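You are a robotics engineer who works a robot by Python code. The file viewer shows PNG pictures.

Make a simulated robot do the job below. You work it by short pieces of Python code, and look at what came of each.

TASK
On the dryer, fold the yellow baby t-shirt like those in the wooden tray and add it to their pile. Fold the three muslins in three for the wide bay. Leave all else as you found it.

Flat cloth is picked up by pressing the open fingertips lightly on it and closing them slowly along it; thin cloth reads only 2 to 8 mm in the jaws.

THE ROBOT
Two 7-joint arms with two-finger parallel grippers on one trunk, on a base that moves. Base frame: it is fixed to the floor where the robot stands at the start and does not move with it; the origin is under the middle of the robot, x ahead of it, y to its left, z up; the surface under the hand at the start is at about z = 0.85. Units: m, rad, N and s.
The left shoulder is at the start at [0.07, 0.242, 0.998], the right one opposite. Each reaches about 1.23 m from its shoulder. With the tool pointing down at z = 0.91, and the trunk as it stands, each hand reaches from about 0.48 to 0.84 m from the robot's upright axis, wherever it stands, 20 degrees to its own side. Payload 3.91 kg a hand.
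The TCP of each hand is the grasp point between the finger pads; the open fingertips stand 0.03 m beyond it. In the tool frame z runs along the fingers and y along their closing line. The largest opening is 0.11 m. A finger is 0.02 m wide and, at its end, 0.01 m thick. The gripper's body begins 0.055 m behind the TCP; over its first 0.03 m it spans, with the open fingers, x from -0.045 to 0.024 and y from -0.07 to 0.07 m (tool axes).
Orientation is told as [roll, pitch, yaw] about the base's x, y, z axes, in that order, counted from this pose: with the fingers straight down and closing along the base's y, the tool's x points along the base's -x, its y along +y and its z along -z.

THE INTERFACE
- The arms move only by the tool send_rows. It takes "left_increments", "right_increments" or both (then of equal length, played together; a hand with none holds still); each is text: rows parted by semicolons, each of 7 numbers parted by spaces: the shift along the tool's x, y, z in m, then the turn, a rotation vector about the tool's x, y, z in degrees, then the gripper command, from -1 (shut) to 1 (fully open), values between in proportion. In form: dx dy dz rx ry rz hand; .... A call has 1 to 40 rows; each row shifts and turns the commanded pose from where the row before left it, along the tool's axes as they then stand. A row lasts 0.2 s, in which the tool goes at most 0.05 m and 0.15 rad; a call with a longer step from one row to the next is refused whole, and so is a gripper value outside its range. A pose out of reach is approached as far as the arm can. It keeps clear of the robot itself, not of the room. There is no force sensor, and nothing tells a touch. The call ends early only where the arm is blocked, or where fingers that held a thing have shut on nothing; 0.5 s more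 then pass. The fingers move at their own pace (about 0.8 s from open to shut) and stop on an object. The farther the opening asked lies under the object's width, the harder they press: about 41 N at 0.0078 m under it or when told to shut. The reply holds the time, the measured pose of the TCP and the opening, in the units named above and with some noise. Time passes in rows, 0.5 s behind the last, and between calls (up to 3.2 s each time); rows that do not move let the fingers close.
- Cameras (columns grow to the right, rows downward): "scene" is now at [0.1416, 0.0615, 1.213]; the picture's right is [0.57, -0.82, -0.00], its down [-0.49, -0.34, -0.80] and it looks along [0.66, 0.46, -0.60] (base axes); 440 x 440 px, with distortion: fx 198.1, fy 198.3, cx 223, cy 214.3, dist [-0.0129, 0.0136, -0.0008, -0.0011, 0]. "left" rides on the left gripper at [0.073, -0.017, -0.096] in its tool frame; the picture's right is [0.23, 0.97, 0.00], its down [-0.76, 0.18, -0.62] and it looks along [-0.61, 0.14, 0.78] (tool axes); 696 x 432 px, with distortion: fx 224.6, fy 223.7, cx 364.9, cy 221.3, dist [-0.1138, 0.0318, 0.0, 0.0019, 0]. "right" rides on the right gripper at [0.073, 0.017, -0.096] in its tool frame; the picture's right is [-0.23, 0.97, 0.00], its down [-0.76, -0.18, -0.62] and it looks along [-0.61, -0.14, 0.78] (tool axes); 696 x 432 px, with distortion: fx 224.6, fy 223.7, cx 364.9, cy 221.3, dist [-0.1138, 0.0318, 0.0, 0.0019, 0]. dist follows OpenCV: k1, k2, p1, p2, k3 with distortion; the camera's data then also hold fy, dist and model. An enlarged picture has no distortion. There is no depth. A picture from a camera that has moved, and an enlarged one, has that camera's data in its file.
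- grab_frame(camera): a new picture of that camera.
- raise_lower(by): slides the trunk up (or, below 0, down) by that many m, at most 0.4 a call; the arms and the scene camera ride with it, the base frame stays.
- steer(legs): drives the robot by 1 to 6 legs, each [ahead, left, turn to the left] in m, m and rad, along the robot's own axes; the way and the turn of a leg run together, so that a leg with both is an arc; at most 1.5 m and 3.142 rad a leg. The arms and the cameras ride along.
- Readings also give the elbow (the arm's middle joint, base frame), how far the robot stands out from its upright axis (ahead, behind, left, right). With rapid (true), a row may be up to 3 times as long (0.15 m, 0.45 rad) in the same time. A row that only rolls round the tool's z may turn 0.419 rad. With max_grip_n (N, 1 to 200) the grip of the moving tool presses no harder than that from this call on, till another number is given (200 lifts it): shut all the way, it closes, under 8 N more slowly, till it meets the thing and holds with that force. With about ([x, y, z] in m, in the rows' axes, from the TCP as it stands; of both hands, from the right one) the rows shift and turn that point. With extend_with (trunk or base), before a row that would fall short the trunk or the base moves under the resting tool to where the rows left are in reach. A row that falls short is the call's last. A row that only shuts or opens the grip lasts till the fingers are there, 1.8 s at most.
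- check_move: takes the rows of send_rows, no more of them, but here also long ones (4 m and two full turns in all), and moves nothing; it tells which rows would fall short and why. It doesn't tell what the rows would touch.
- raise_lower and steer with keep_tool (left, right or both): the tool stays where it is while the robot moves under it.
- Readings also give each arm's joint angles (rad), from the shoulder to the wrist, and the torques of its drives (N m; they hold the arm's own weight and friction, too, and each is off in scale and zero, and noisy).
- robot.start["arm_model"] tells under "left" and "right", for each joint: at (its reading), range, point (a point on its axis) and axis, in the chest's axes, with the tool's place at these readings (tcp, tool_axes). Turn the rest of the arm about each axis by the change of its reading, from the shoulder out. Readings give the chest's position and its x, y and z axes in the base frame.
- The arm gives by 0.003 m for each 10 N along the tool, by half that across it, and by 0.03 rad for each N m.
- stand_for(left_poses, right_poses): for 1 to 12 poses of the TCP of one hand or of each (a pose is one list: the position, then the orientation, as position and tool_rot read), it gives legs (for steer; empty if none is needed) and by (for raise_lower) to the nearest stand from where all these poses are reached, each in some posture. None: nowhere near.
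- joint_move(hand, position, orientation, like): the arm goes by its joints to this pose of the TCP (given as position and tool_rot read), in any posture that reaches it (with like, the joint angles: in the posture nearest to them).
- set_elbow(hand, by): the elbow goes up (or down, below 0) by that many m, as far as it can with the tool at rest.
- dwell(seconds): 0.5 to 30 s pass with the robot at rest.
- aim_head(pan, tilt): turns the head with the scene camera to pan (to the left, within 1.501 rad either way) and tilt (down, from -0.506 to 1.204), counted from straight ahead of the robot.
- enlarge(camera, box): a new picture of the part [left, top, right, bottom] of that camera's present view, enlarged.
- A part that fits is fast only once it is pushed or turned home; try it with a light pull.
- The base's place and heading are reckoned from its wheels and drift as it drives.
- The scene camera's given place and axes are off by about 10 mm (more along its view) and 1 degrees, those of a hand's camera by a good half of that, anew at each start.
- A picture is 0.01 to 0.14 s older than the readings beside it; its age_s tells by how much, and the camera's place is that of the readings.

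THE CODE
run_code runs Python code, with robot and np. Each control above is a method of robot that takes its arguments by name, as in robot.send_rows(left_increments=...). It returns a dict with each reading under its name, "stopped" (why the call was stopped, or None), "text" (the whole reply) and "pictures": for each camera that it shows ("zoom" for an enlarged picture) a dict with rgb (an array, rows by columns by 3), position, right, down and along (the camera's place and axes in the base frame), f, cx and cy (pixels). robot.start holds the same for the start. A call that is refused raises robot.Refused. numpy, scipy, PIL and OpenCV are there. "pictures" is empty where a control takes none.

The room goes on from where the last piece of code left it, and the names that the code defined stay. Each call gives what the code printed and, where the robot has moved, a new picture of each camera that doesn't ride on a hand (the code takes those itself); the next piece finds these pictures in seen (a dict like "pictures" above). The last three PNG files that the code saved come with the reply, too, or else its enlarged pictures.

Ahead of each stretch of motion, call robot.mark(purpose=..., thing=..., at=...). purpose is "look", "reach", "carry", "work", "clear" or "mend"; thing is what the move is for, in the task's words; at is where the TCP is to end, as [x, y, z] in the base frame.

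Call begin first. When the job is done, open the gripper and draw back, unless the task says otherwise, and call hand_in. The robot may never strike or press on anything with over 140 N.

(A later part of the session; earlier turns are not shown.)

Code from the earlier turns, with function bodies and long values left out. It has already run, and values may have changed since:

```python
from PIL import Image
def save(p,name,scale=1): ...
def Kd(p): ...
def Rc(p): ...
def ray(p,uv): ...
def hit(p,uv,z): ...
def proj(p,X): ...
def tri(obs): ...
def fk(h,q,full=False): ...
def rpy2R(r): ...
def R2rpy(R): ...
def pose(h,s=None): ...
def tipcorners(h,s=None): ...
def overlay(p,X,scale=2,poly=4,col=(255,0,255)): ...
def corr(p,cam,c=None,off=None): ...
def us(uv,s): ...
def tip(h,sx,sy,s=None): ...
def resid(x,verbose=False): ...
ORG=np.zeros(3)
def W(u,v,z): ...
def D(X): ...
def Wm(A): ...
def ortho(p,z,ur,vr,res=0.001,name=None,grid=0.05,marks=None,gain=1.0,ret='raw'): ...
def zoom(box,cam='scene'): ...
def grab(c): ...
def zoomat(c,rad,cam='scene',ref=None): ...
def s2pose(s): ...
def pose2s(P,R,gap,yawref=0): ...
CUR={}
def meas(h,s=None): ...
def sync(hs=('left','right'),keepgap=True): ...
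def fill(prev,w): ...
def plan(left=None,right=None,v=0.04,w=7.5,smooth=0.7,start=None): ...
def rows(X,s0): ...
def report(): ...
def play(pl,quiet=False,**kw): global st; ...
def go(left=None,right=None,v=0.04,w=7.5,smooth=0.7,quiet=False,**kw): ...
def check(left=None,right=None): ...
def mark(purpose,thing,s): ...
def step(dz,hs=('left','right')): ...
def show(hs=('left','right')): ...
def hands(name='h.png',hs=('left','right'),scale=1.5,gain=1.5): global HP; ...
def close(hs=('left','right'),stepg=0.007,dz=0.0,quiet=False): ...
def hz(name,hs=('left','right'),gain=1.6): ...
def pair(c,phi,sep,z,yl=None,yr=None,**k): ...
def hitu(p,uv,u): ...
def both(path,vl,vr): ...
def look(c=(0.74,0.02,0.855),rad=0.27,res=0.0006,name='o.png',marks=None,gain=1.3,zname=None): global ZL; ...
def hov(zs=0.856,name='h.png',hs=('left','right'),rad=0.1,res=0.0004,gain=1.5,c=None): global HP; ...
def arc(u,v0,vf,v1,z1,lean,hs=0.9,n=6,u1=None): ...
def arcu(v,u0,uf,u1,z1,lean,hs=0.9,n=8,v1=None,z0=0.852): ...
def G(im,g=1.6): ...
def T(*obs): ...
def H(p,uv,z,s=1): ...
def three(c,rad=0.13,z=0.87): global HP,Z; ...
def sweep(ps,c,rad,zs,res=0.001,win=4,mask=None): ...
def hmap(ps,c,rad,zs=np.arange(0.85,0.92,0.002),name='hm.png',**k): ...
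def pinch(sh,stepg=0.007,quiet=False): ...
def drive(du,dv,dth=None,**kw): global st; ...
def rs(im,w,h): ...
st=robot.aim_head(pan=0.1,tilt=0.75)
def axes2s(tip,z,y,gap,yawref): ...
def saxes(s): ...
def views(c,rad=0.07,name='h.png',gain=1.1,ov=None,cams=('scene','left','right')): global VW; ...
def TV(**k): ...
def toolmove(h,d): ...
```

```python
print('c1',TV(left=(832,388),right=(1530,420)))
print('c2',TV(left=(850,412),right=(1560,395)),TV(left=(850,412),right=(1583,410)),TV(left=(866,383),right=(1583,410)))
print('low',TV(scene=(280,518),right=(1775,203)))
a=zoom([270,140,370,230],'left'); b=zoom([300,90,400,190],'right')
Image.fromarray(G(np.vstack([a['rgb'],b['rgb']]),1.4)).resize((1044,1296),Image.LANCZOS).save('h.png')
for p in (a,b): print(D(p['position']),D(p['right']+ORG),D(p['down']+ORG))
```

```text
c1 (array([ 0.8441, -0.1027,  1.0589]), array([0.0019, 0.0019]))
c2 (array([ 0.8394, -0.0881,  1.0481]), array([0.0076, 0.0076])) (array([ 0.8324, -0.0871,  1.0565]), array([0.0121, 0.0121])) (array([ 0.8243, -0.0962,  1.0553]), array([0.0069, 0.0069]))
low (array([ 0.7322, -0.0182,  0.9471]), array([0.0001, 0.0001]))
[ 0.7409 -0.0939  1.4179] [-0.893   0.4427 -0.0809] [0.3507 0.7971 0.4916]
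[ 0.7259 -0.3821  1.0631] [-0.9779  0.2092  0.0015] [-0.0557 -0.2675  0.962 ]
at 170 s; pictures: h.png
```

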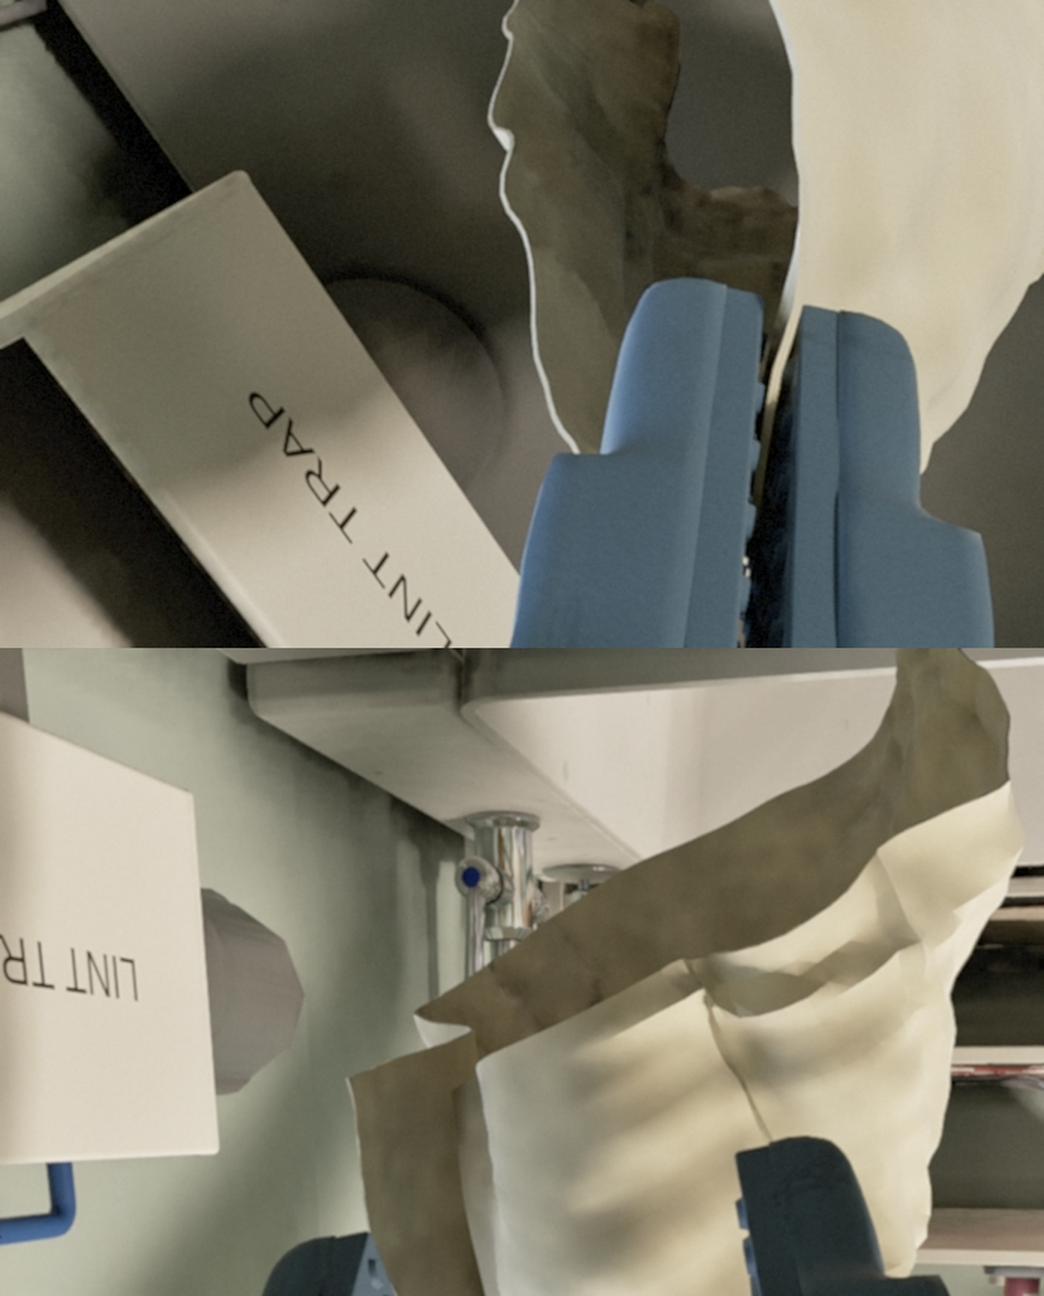

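```python
C1=np.array([0.844,-0.103,1.059]); zt=np.array([-0.17,0.98,-0.1]); zt/=np.linalg.norm(zt)
pre=axes2s(C1+np.array([0.004,0,0.009])-0.035*zt,zt,(-0.98,-0.17,0),0.024,90); print(pre)
check(right=[list(pre)])
mark('reach','cream muslin',list(pre))
mid=list(pre); mid[1]-=0.045; mid[0]-=0.005
go(right=[mid,list(pre)],v=[0.03,0.02])
views(C1,0.05,gain=1.3,ov=[C1])
```

```text
[  0.854   -0.1373   1.0715  99.8411  14.4013 -83.019    0.024 ]
every row is in reach
9 rows, t 172.1
left tip [ 0.78   -0.0547  1.2912 49.9248 -0.3438 10.1212  0.0016] err [0.     0.0003 0.0012] q [ 2.13  1.02 -1.81  1.92  2.02 -1.56  1.77] elb [0.43 0.34 1.44]
right tip [  0.8535  -0.1363   1.071   99.7938  14.4947 -83.0274   0.024 ] err [-0.0004  0.001  -0.0005] q [ 1.    0.37 -1.09  1.57  2.24 -0.8  -1.18] elb [ 0.59 -0.75  1.01]
at 172 s; pictures: scene, h.png
```

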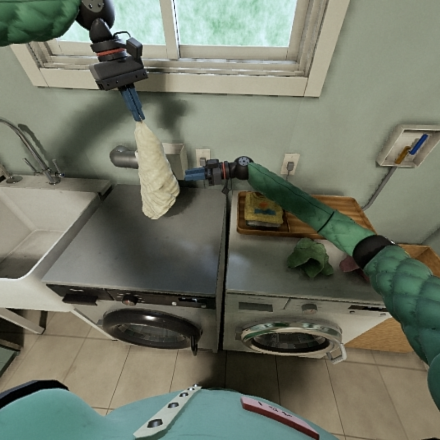

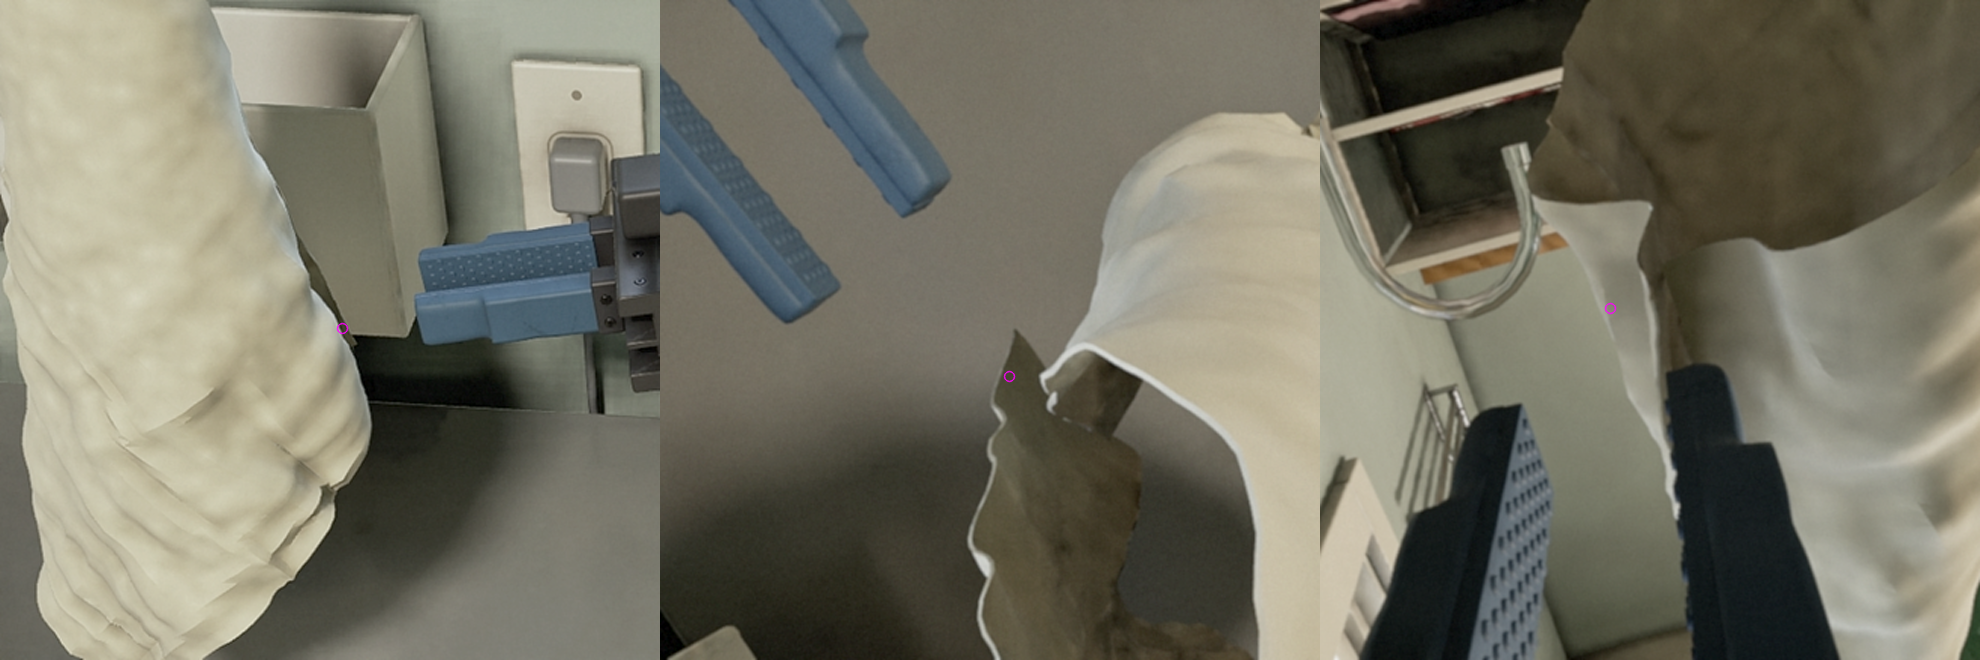

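```python
print(TV(scene=(356,345),left=(1015,330)),TV(scene=(356,345),left=(1015,330),right=(1662,272)))
print('elbow',D(st['right_elbow']))
views(C1,0.05,gain=1.3,ov=[C1])
```

```text
(array([ 0.8385, -0.1103,  1.0549]), array([0.0004, 0.0004])) (array([ 0.8362, -0.1105,  1.0547]), array([0.0013, 0.0024, 0.0035]))
elbow [ 0.587  -0.7504  1.014 ]
at 172 s; pictures: h.png
```

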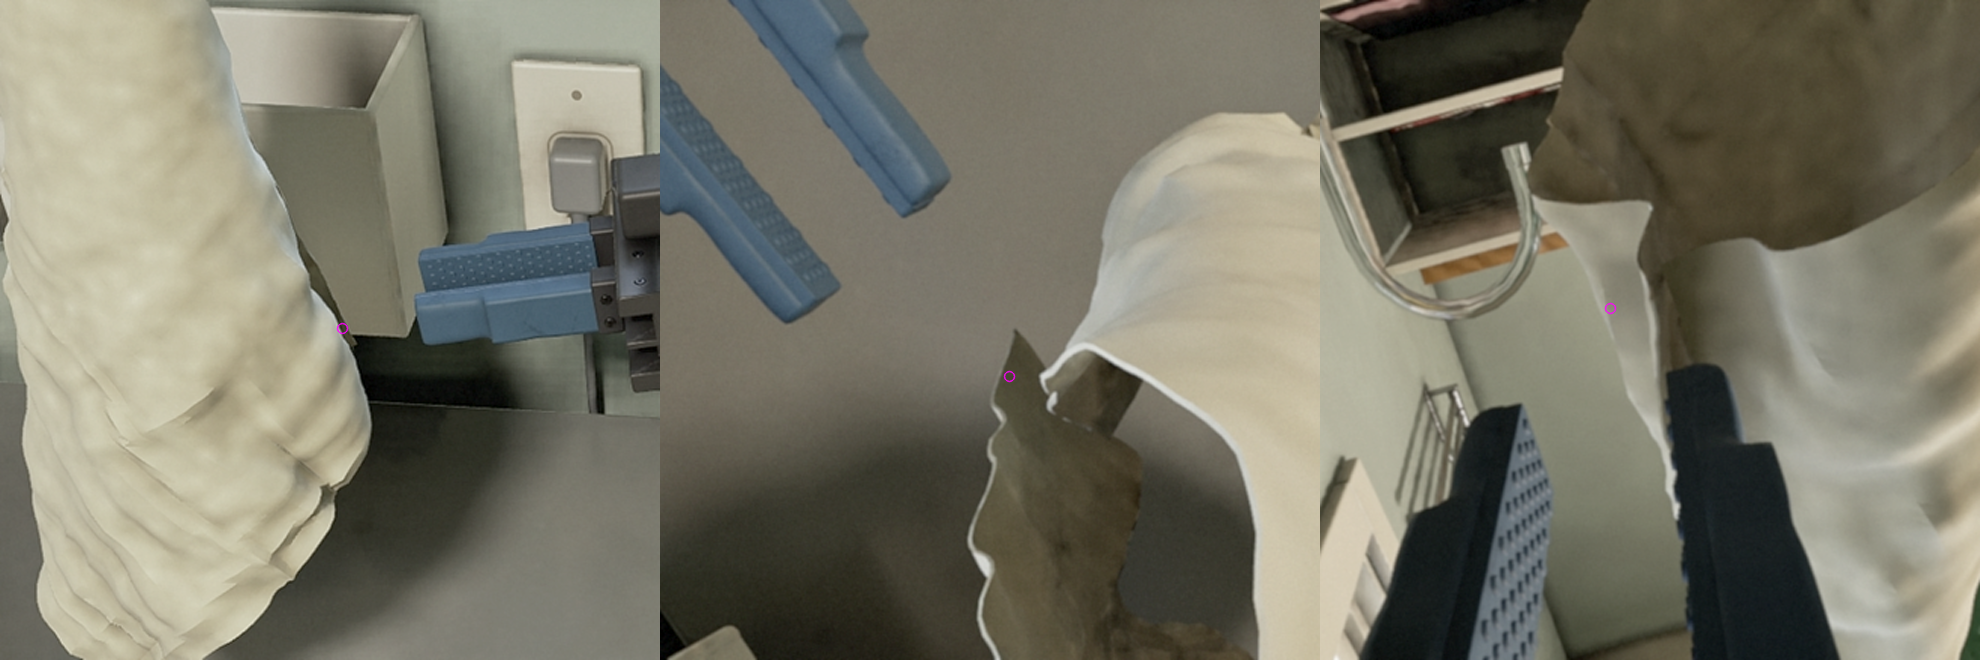

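```python
mark('reach','cream muslin',[0.8405,-0.087,1.068]+list(CUR['right'][3:]))
go(right=[[0.846,-0.115,1.074],[0.842,-0.100,1.073],[0.8405,-0.087,1.068]],v=0.01,smooth=0.5)
views([0.837,-0.1,1.065],0.05,gain=1.3)
```

```text
7 rows, t 173.7
left tip [ 0.7801 -0.0544  1.2912 49.9248 -0.3438 10.1212  0.0016] err [0.0001 0.0006 0.0012] q [ 2.13  1.02 -1.81  1.92  2.02 -1.56  1.77] elb [0.43 0.34 1.44]
right tip [  0.8402  -0.0857   1.0684  99.8565  14.5773 -83.0128   0.024 ] err [-0.0003  0.0013  0.0004] q [ 1.01  0.3  -1.13  1.56  2.2  -0.75 -1.15] elb [ 0.6  -0.72  1.01]
at 174 s; pictures: scene, h.png
```

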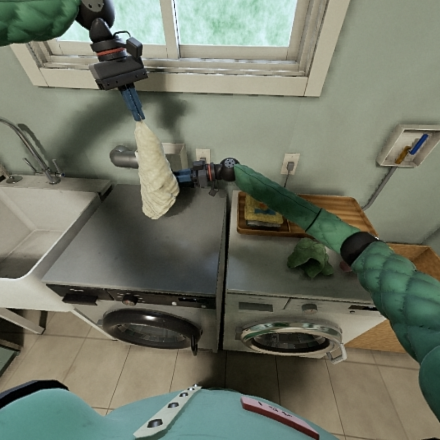

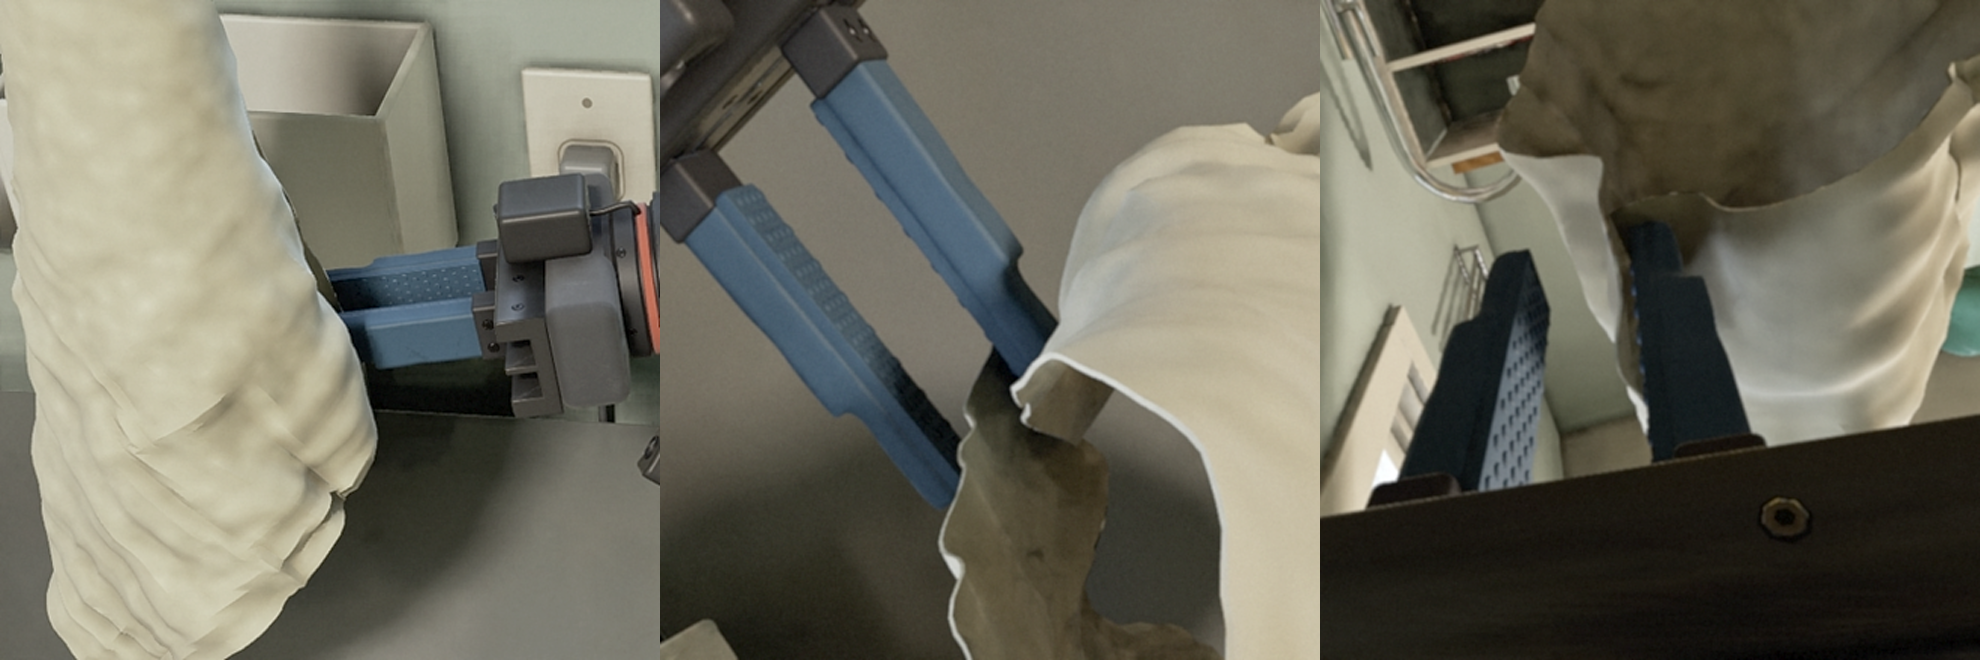

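```python
pinch({'right':(-0.007,-0.001,0)},stepg=0.009)
views([0.837,-0.1,1.065],0.05,gain=1.3)
```

```text
5 rows, t 175.0
left tip [ 0.7801 -0.0545  1.2911 49.9248 -0.3438 10.1212  0.0016] err [0.0001 0.0005 0.0011] q [ 2.13  1.02 -1.81  1.92  2.02 -1.56  1.77] elb [0.43 0.34 1.44]
right tip [  0.8328  -0.0872   1.068   99.6773  14.4945 -82.9729   0.0016] err [-0.0007  0.0008 -0.    ] q [ 1.    0.31 -1.13  1.58  2.19 -0.74 -1.13] elb [ 0.6  -0.72  1.01]
at 175 s; pictures: scene, h.png
```

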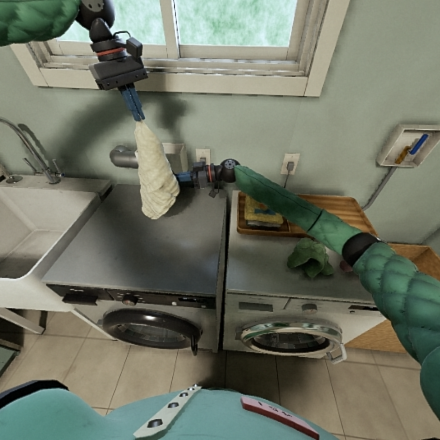

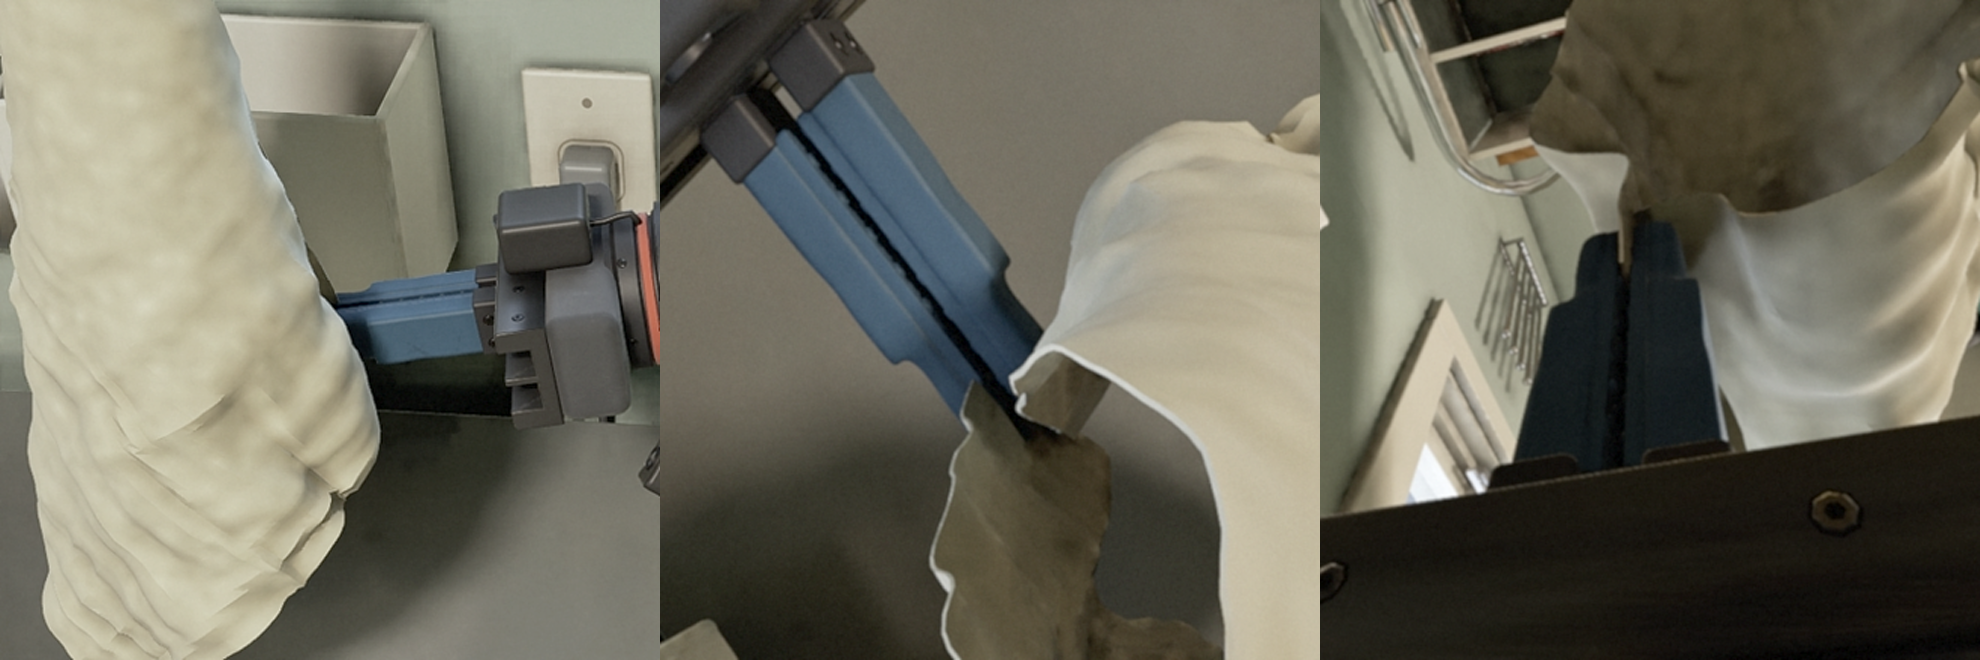

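```python
mark('work','cream muslin',[0.86,0.005,1.19,-90,0,25])
go(left=[[0.80,-0.045,1.285,0,0,12],[0.83,-0.02,1.25,-50,0,20],[0.86,0.005,1.19,-90,0,25]],right=[[0.85,-0.15,1.09,96,8,-62],[0.86,-0.21,1.135,92,3,-40],[0.86,-0.235,1.19,90,0,-18]],v=0.025,w=7,smooth=0.8)
Zh=zoomat([0.86,-0.115,1.05],0.19); save(Zh,'z.png',2.2); hands(gain=1.1)
```

```text
23 rows, t 180.1
left tip [  0.8597   0.0057   1.1911 -89.6432  -0.3712  25.2084   0.0016] err [-0.0003  0.0007  0.0011] q [ 1.76  1.1  -1.59  1.74  2.02 -1.43 -0.92] elb [0.43 0.37 1.33]
right tip [  0.8597  -0.2342   1.1899  89.9098  -0.139  -17.8761   0.0016] err [-0.0003  0.0008 -0.0001] q [ 1.78  0.4  -1.6   1.65  1.86 -1.31 -0.35] elb [ 0.65 -0.76  1.38]
at 181 s; pictures: scene, z.png, h.png
```

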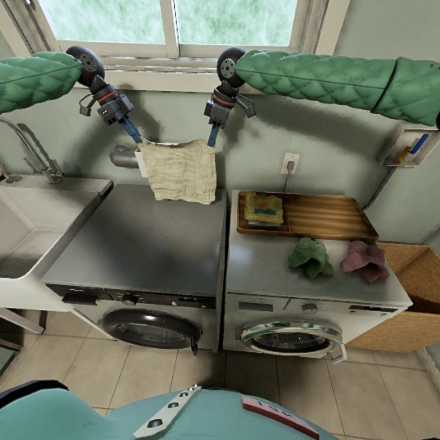

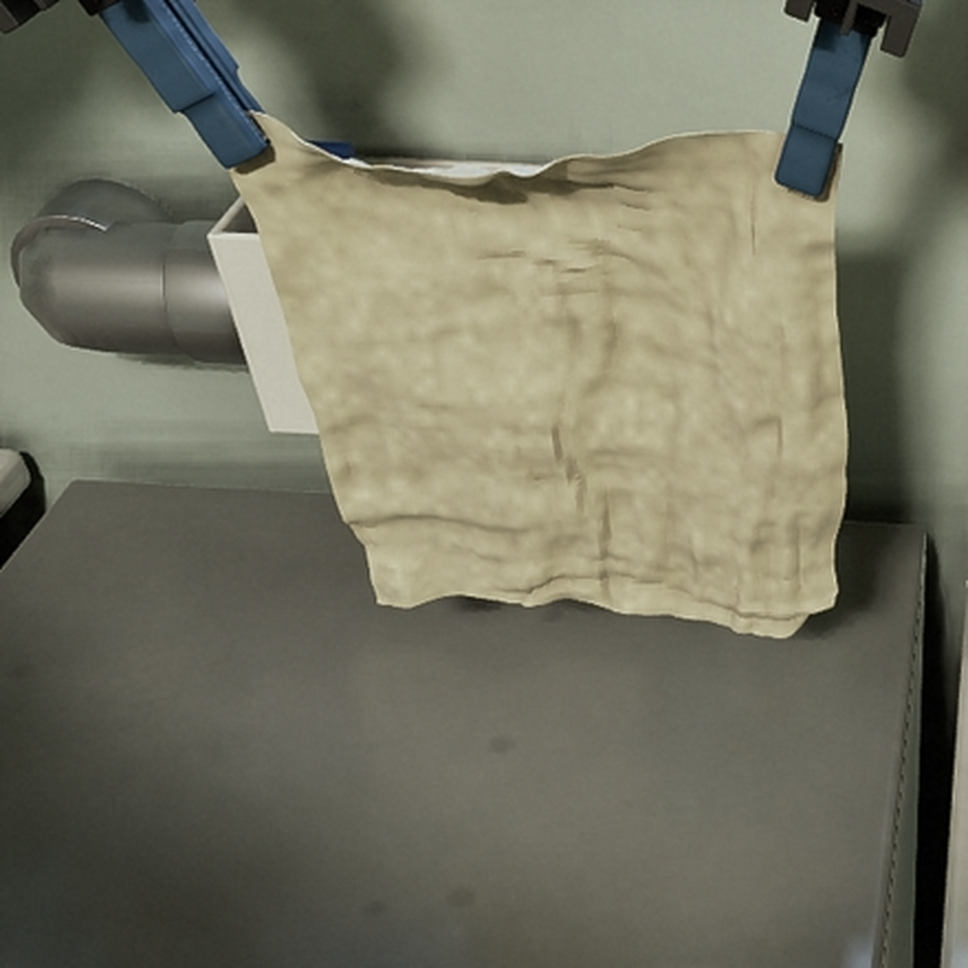

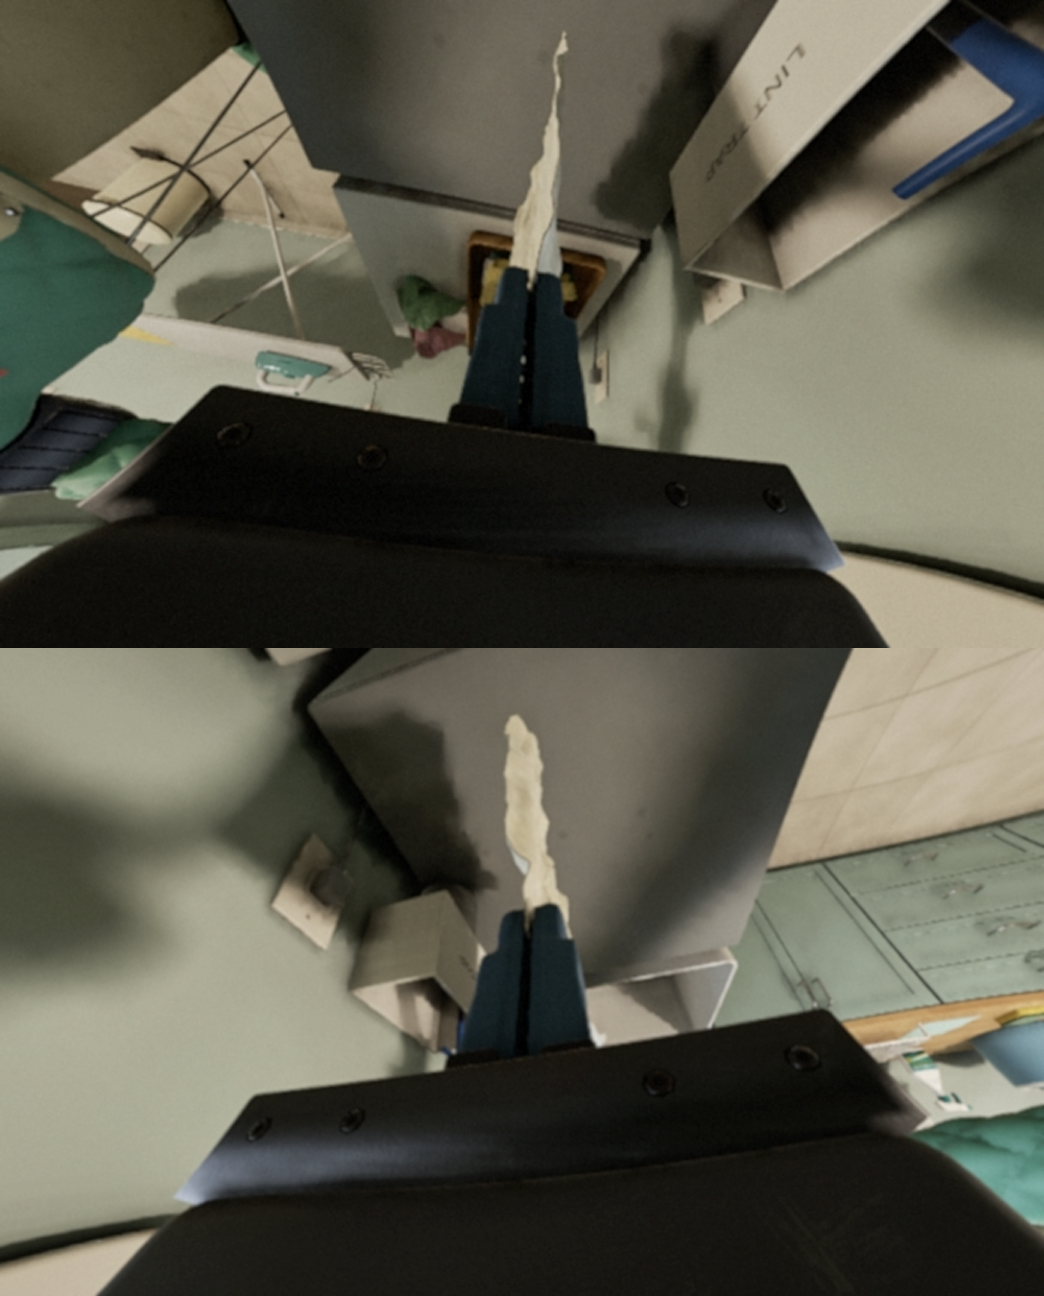

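```python
print(hitu(Zh,us([(252,113),(232,170),(378,602),(410,607),(600,606),(790,637),(835,603),(842,147),(500,178),(760,131)],2.2),0.86))
print(T((Zh,us((378,602),2.2)),(HP['left'],us((563,33),1.5))),T((Zh,us((835,603),2.2)),(HP['right'],us((515,715-648),1.5))))
```

```text
[[ 0.86    0.001   1.2068]
 [ 0.86    0.0175  1.1808]
 [ 0.86    0.0074  0.9364]
 [ 0.86   -0.0101  0.9343]
 [ 0.86   -0.1172  0.9439]
 [ 0.86   -0.2203  0.9307]
 [ 0.86   -0.2454  0.9566]
 [ 0.86   -0.2526  1.2043]
 [ 0.86   -0.1029  1.1832]
 [ 0.86   -0.2182  1.2095]]
(array([0.8568, 0.0064, 0.9385]), array([0.0007, 0.0007])) (array([ 0.8598, -0.2434,  0.9575]), array([0.0021, 0.0021]))
at 181 s; pictures: none, as the robot has not moved
```

```python
def lay(path,vl,vr,ll=25,lr=-18,**k):
    go(left=[[p[0],vl,p[1],-90,p[2],ll] for p in path],right=[[p[0],vr,p[1],90,p[2],lr] for p in path],**k)
mark('work','cream muslin',[0.675,0.024,0.89,-90,-15,25])
lay([(0.918,1.125,-8),(0.865,1.078,-10),(0.675,0.89,-15)],0.024,-0.224,v=[0.022,0.022,0.028],smooth=0.8)
look(c=(0.78,-0.10,0.855),rad=0.2,res=0.00045,zname='z.png'); hands(gain=1.2)
```

```text
19 rows, t 184.9
left tip [  0.6756   0.0242   0.8906 -89.8955 -15.1072  25.2098   0.0016] err [0.0006 0.0002 0.0006] q [ 1.35  1.44 -1.75  2.2   1.44 -0.76 -0.83] elb [0.26 0.43 1.25]
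right tip [  0.6739  -0.2225   0.8901  90.0888 -14.6482 -18.2202   0.0016] err [-0.0011  0.0015  0.0001] q [ 1.51  0.41 -1.9   2.12  0.98 -1.04  0.3 ] elb [ 0.65 -0.77  1.24]
at 185 s; pictures: scene, o.png, z.png, h.png
```

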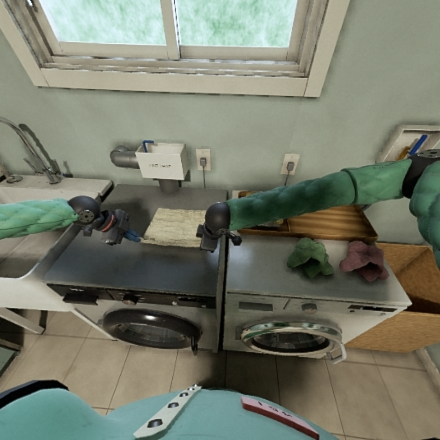

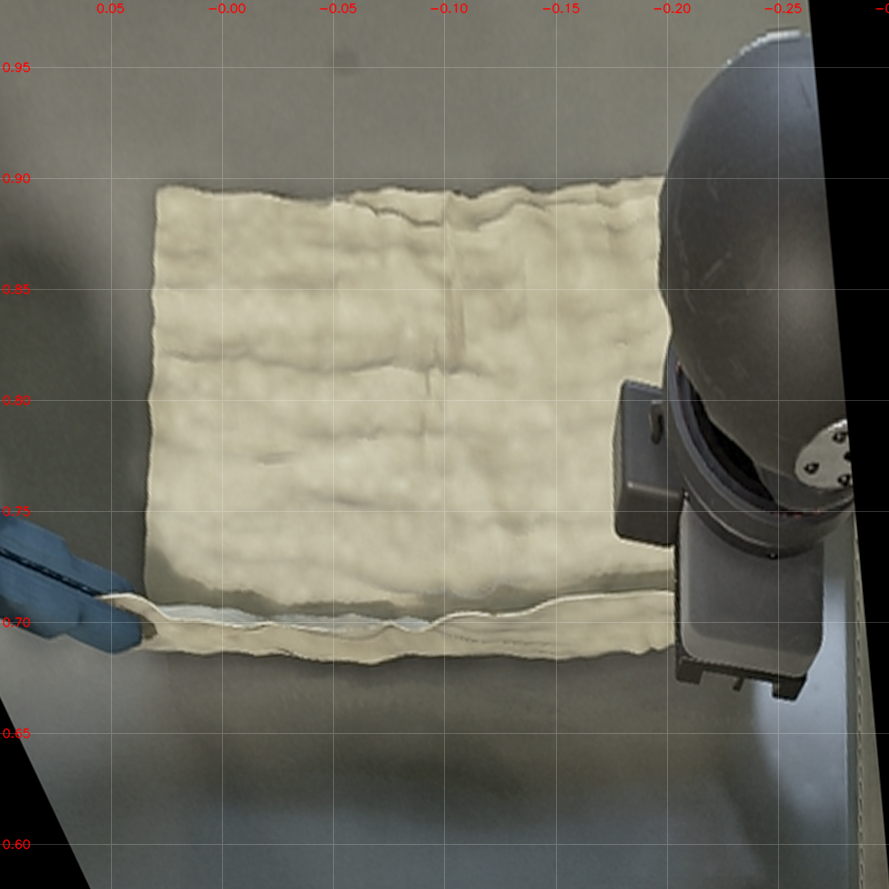

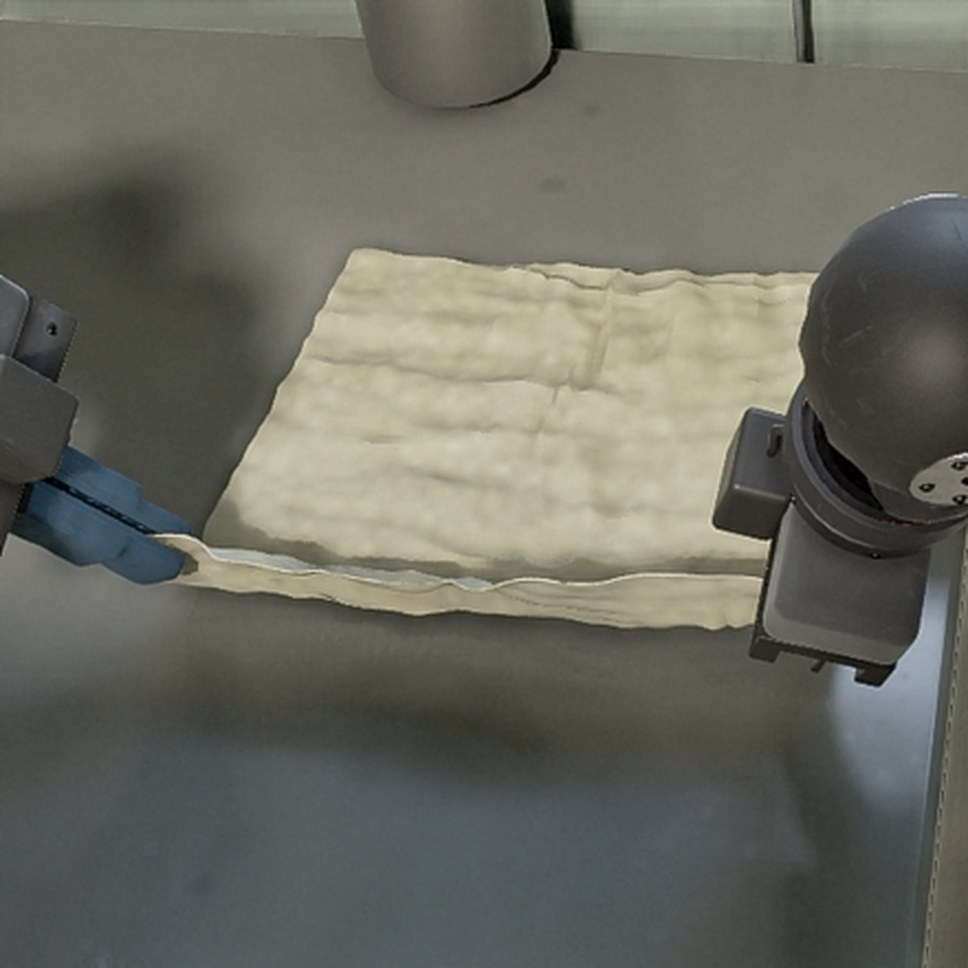

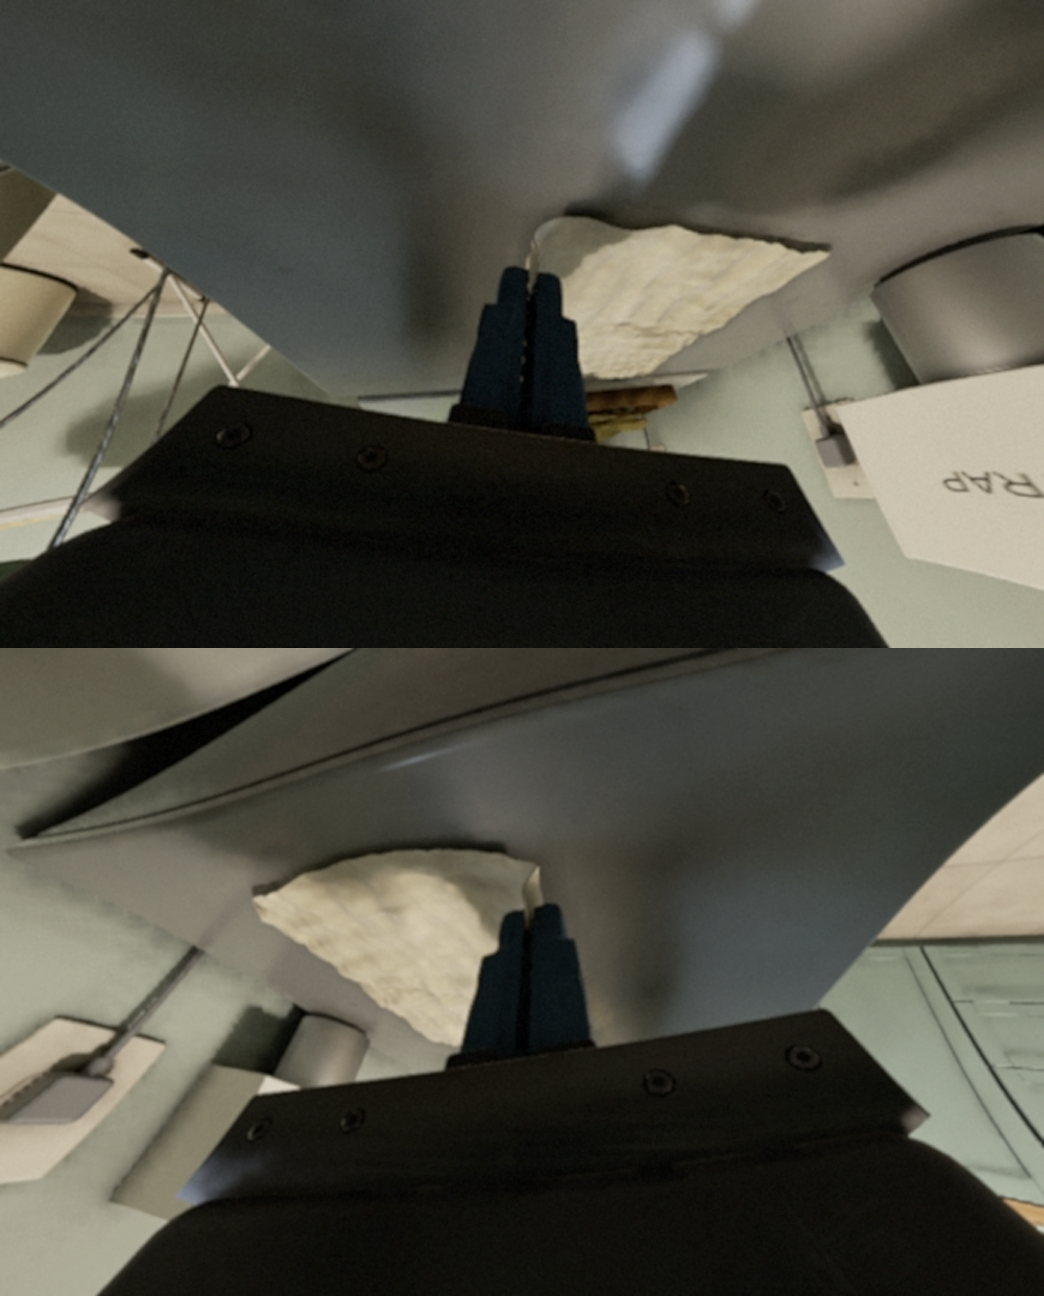

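```python
mark('work','cream muslin',[0.781,0.024,0.866,-90,22,22])
lay([(0.70,0.911,-5),(0.735,0.913,5),(0.766,0.893,15),(0.781,0.866,22)],0.024,-0.224,22,-15,v=0.018,smooth=0.5)
look(c=(0.80,-0.10,0.855),rad=0.17,res=0.0004); hands(gain=1.2)
```

```text
10 rows, t 188.1
left tip [  0.7826   0.0242   0.8669 -89.9649  21.7734  22.2947   0.0016] err [0.0016 0.0002 0.0009] q [ 1.42  1.06 -1.78  1.66  2.01 -1.35 -1.08] elb [0.45 0.35 1.23]
right tip [  0.7812  -0.2226   0.8657  90.0288  21.9125 -14.9716   0.0016] err [ 0.0002  0.0014 -0.0003] q [ 1.43  0.33 -1.77  1.55  1.9  -1.22 -0.47] elb [ 0.66 -0.73  1.2 ]
at 188 s; pictures: scene, o.png, h.png
```

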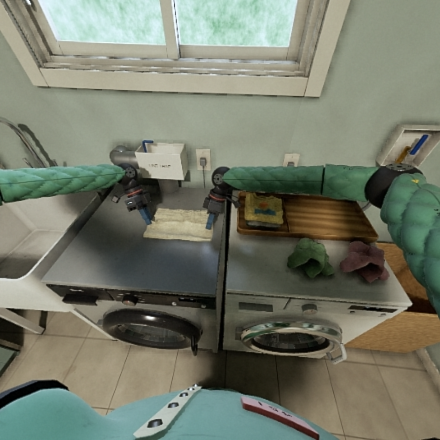

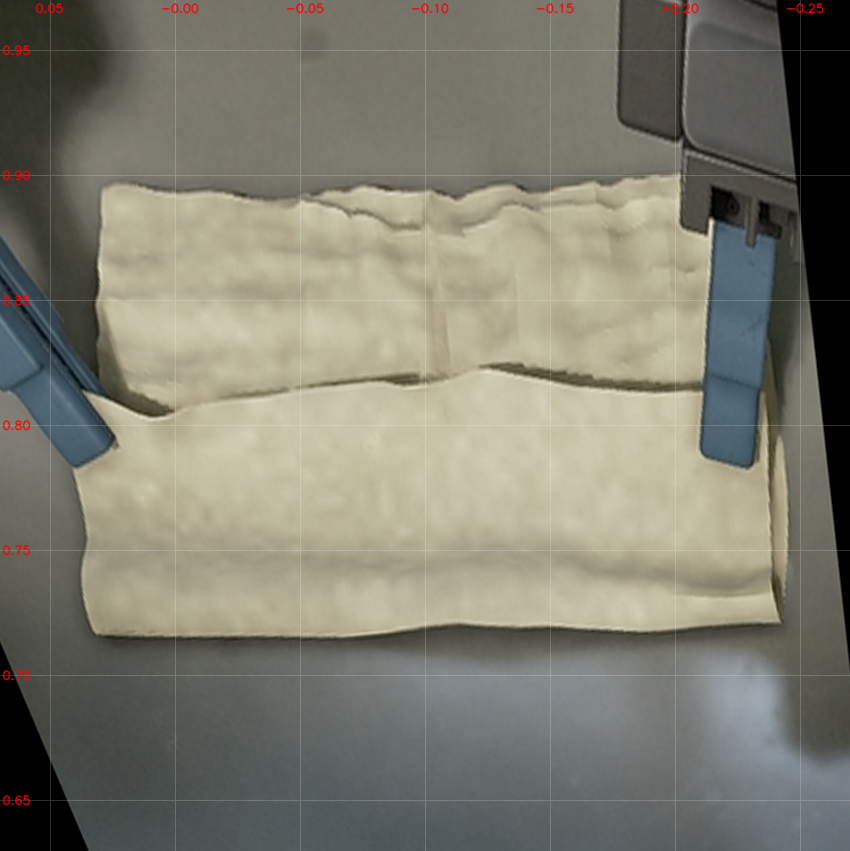

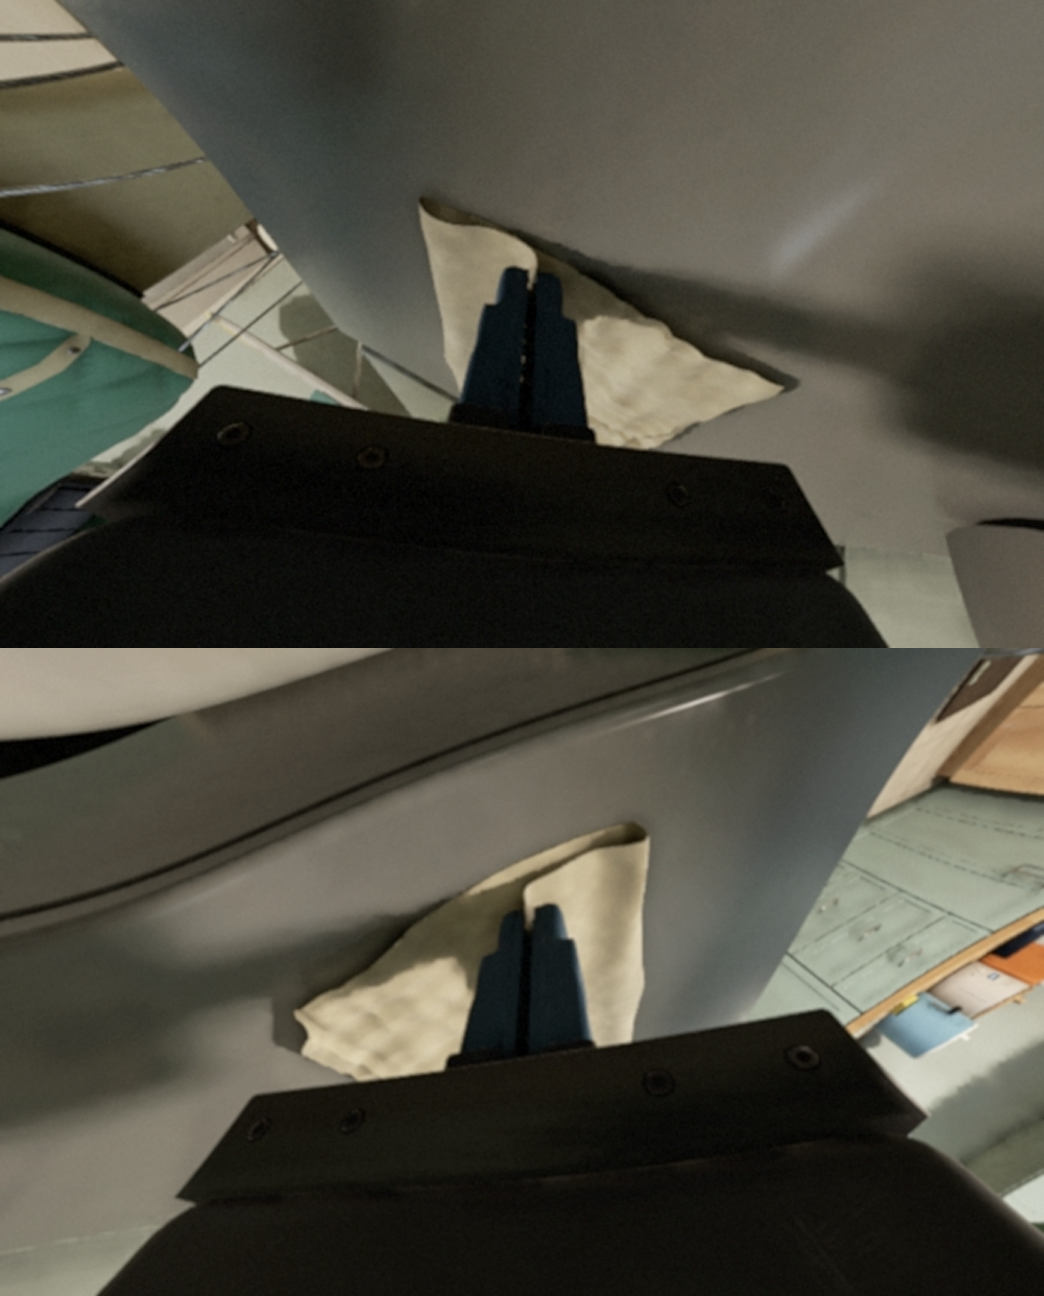

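```python
def release1(u0,vl,vr):
    path=[(u0+0.010,0.868,14,0.022),(u0+0.028,0.871,6,0.028),(u0+0.05,0.89,0,0.032)]
    go(left=[[p[0],vl,p[1],-90,p[2],l,p[3]] for p,l in zip(path,(18,12,5))],right=[[p[0],vr,p[1],90,p[2],l,p[3]] for p,l in zip(path,(-12,-8,-3))],v=[0.007,0.012,0.02],smooth=0.4,quiet=True)
mark('clear','cream muslin',[0.83,0.024,0.89,-90])
release1(0.781,0.024,-0.224)
mark('reach','cream muslin',[0.883,0.016,0.852,-90])
go(left=[[0.883,0.016,0.888,-90,0,0]],right=[[0.886,-0.218,0.888,90,0,0]],v=0.025,smooth=0.5)
hov(0.855,rad=0.08,res=0.00032)
```

```text
4 rows, t 191.9
left tip [  0.8837   0.0166   0.8899 -89.9232  -0.4012   0.1141   0.0316] err [0.0007 0.0006 0.0019] q [ 1.54  0.95 -1.84  1.7   1.5  -1.27 -0.8 ] elb [0.5  0.32 1.26]
right tip [ 0.8853 -0.2165  0.8886 90.0997  0.2865  0.0005  0.0311] err [-0.0007  0.0015  0.0006] q [ 1.57  0.19 -1.9   1.45  1.61 -1.24 -0.34] elb [ 0.68 -0.66  1.27]
at 192 s; pictures: scene, h.png
```

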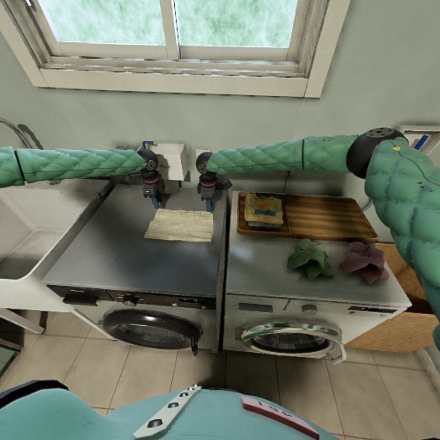

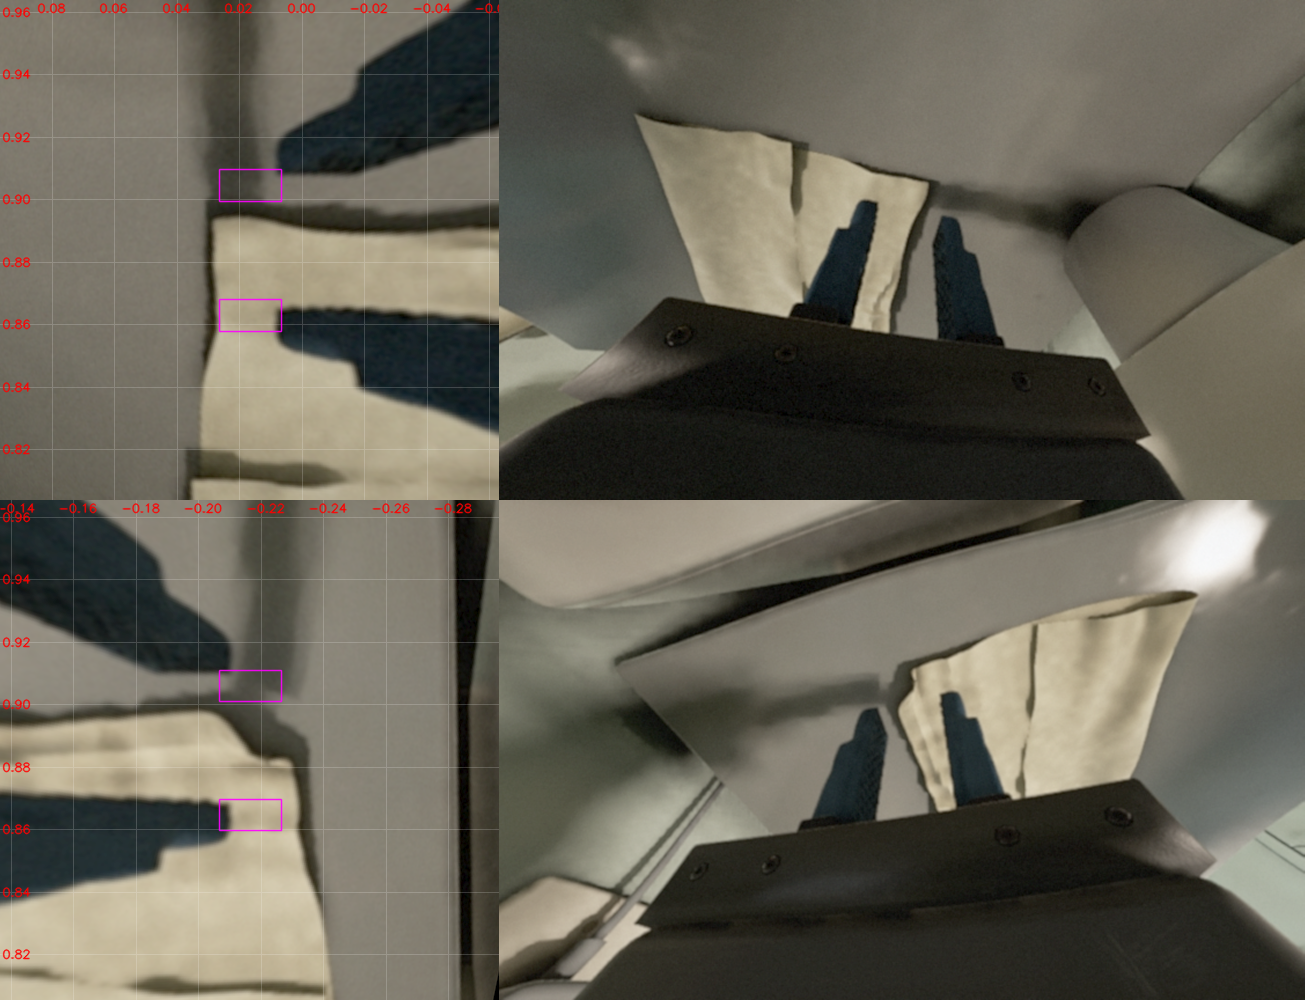

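```python
go(left=[[0.881,0.015,0.858],[None,None,0.848]],right=[[0.883,-0.216,0.858],[None,None,0.848]],v=[0.02,0.008],smooth=0.4,quiet=True)
pinch({'left':(-0.014,0),'right':(-0.014,0)}); hz('h1.png')
```

```text
7 rows, t 194.5
left tip [  0.8682   0.0154   0.8514 -89.9806  -0.1147   0.2864   0.0019] err [0.0012 0.0004 0.0034] q [ 1.48  0.96 -1.84  1.7   1.46 -1.23 -0.78] elb [0.5  0.32 1.25]
right tip [ 0.8688 -0.2139  0.8502 89.8135  0.1137 -0.2869  0.0019] err [-0.0002  0.0021  0.0022] q [ 1.53  0.18 -1.92  1.46  1.57 -1.21 -0.3 ] elb [ 0.68 -0.65  1.25]
at 195 s; pictures: scene, h1.png
```

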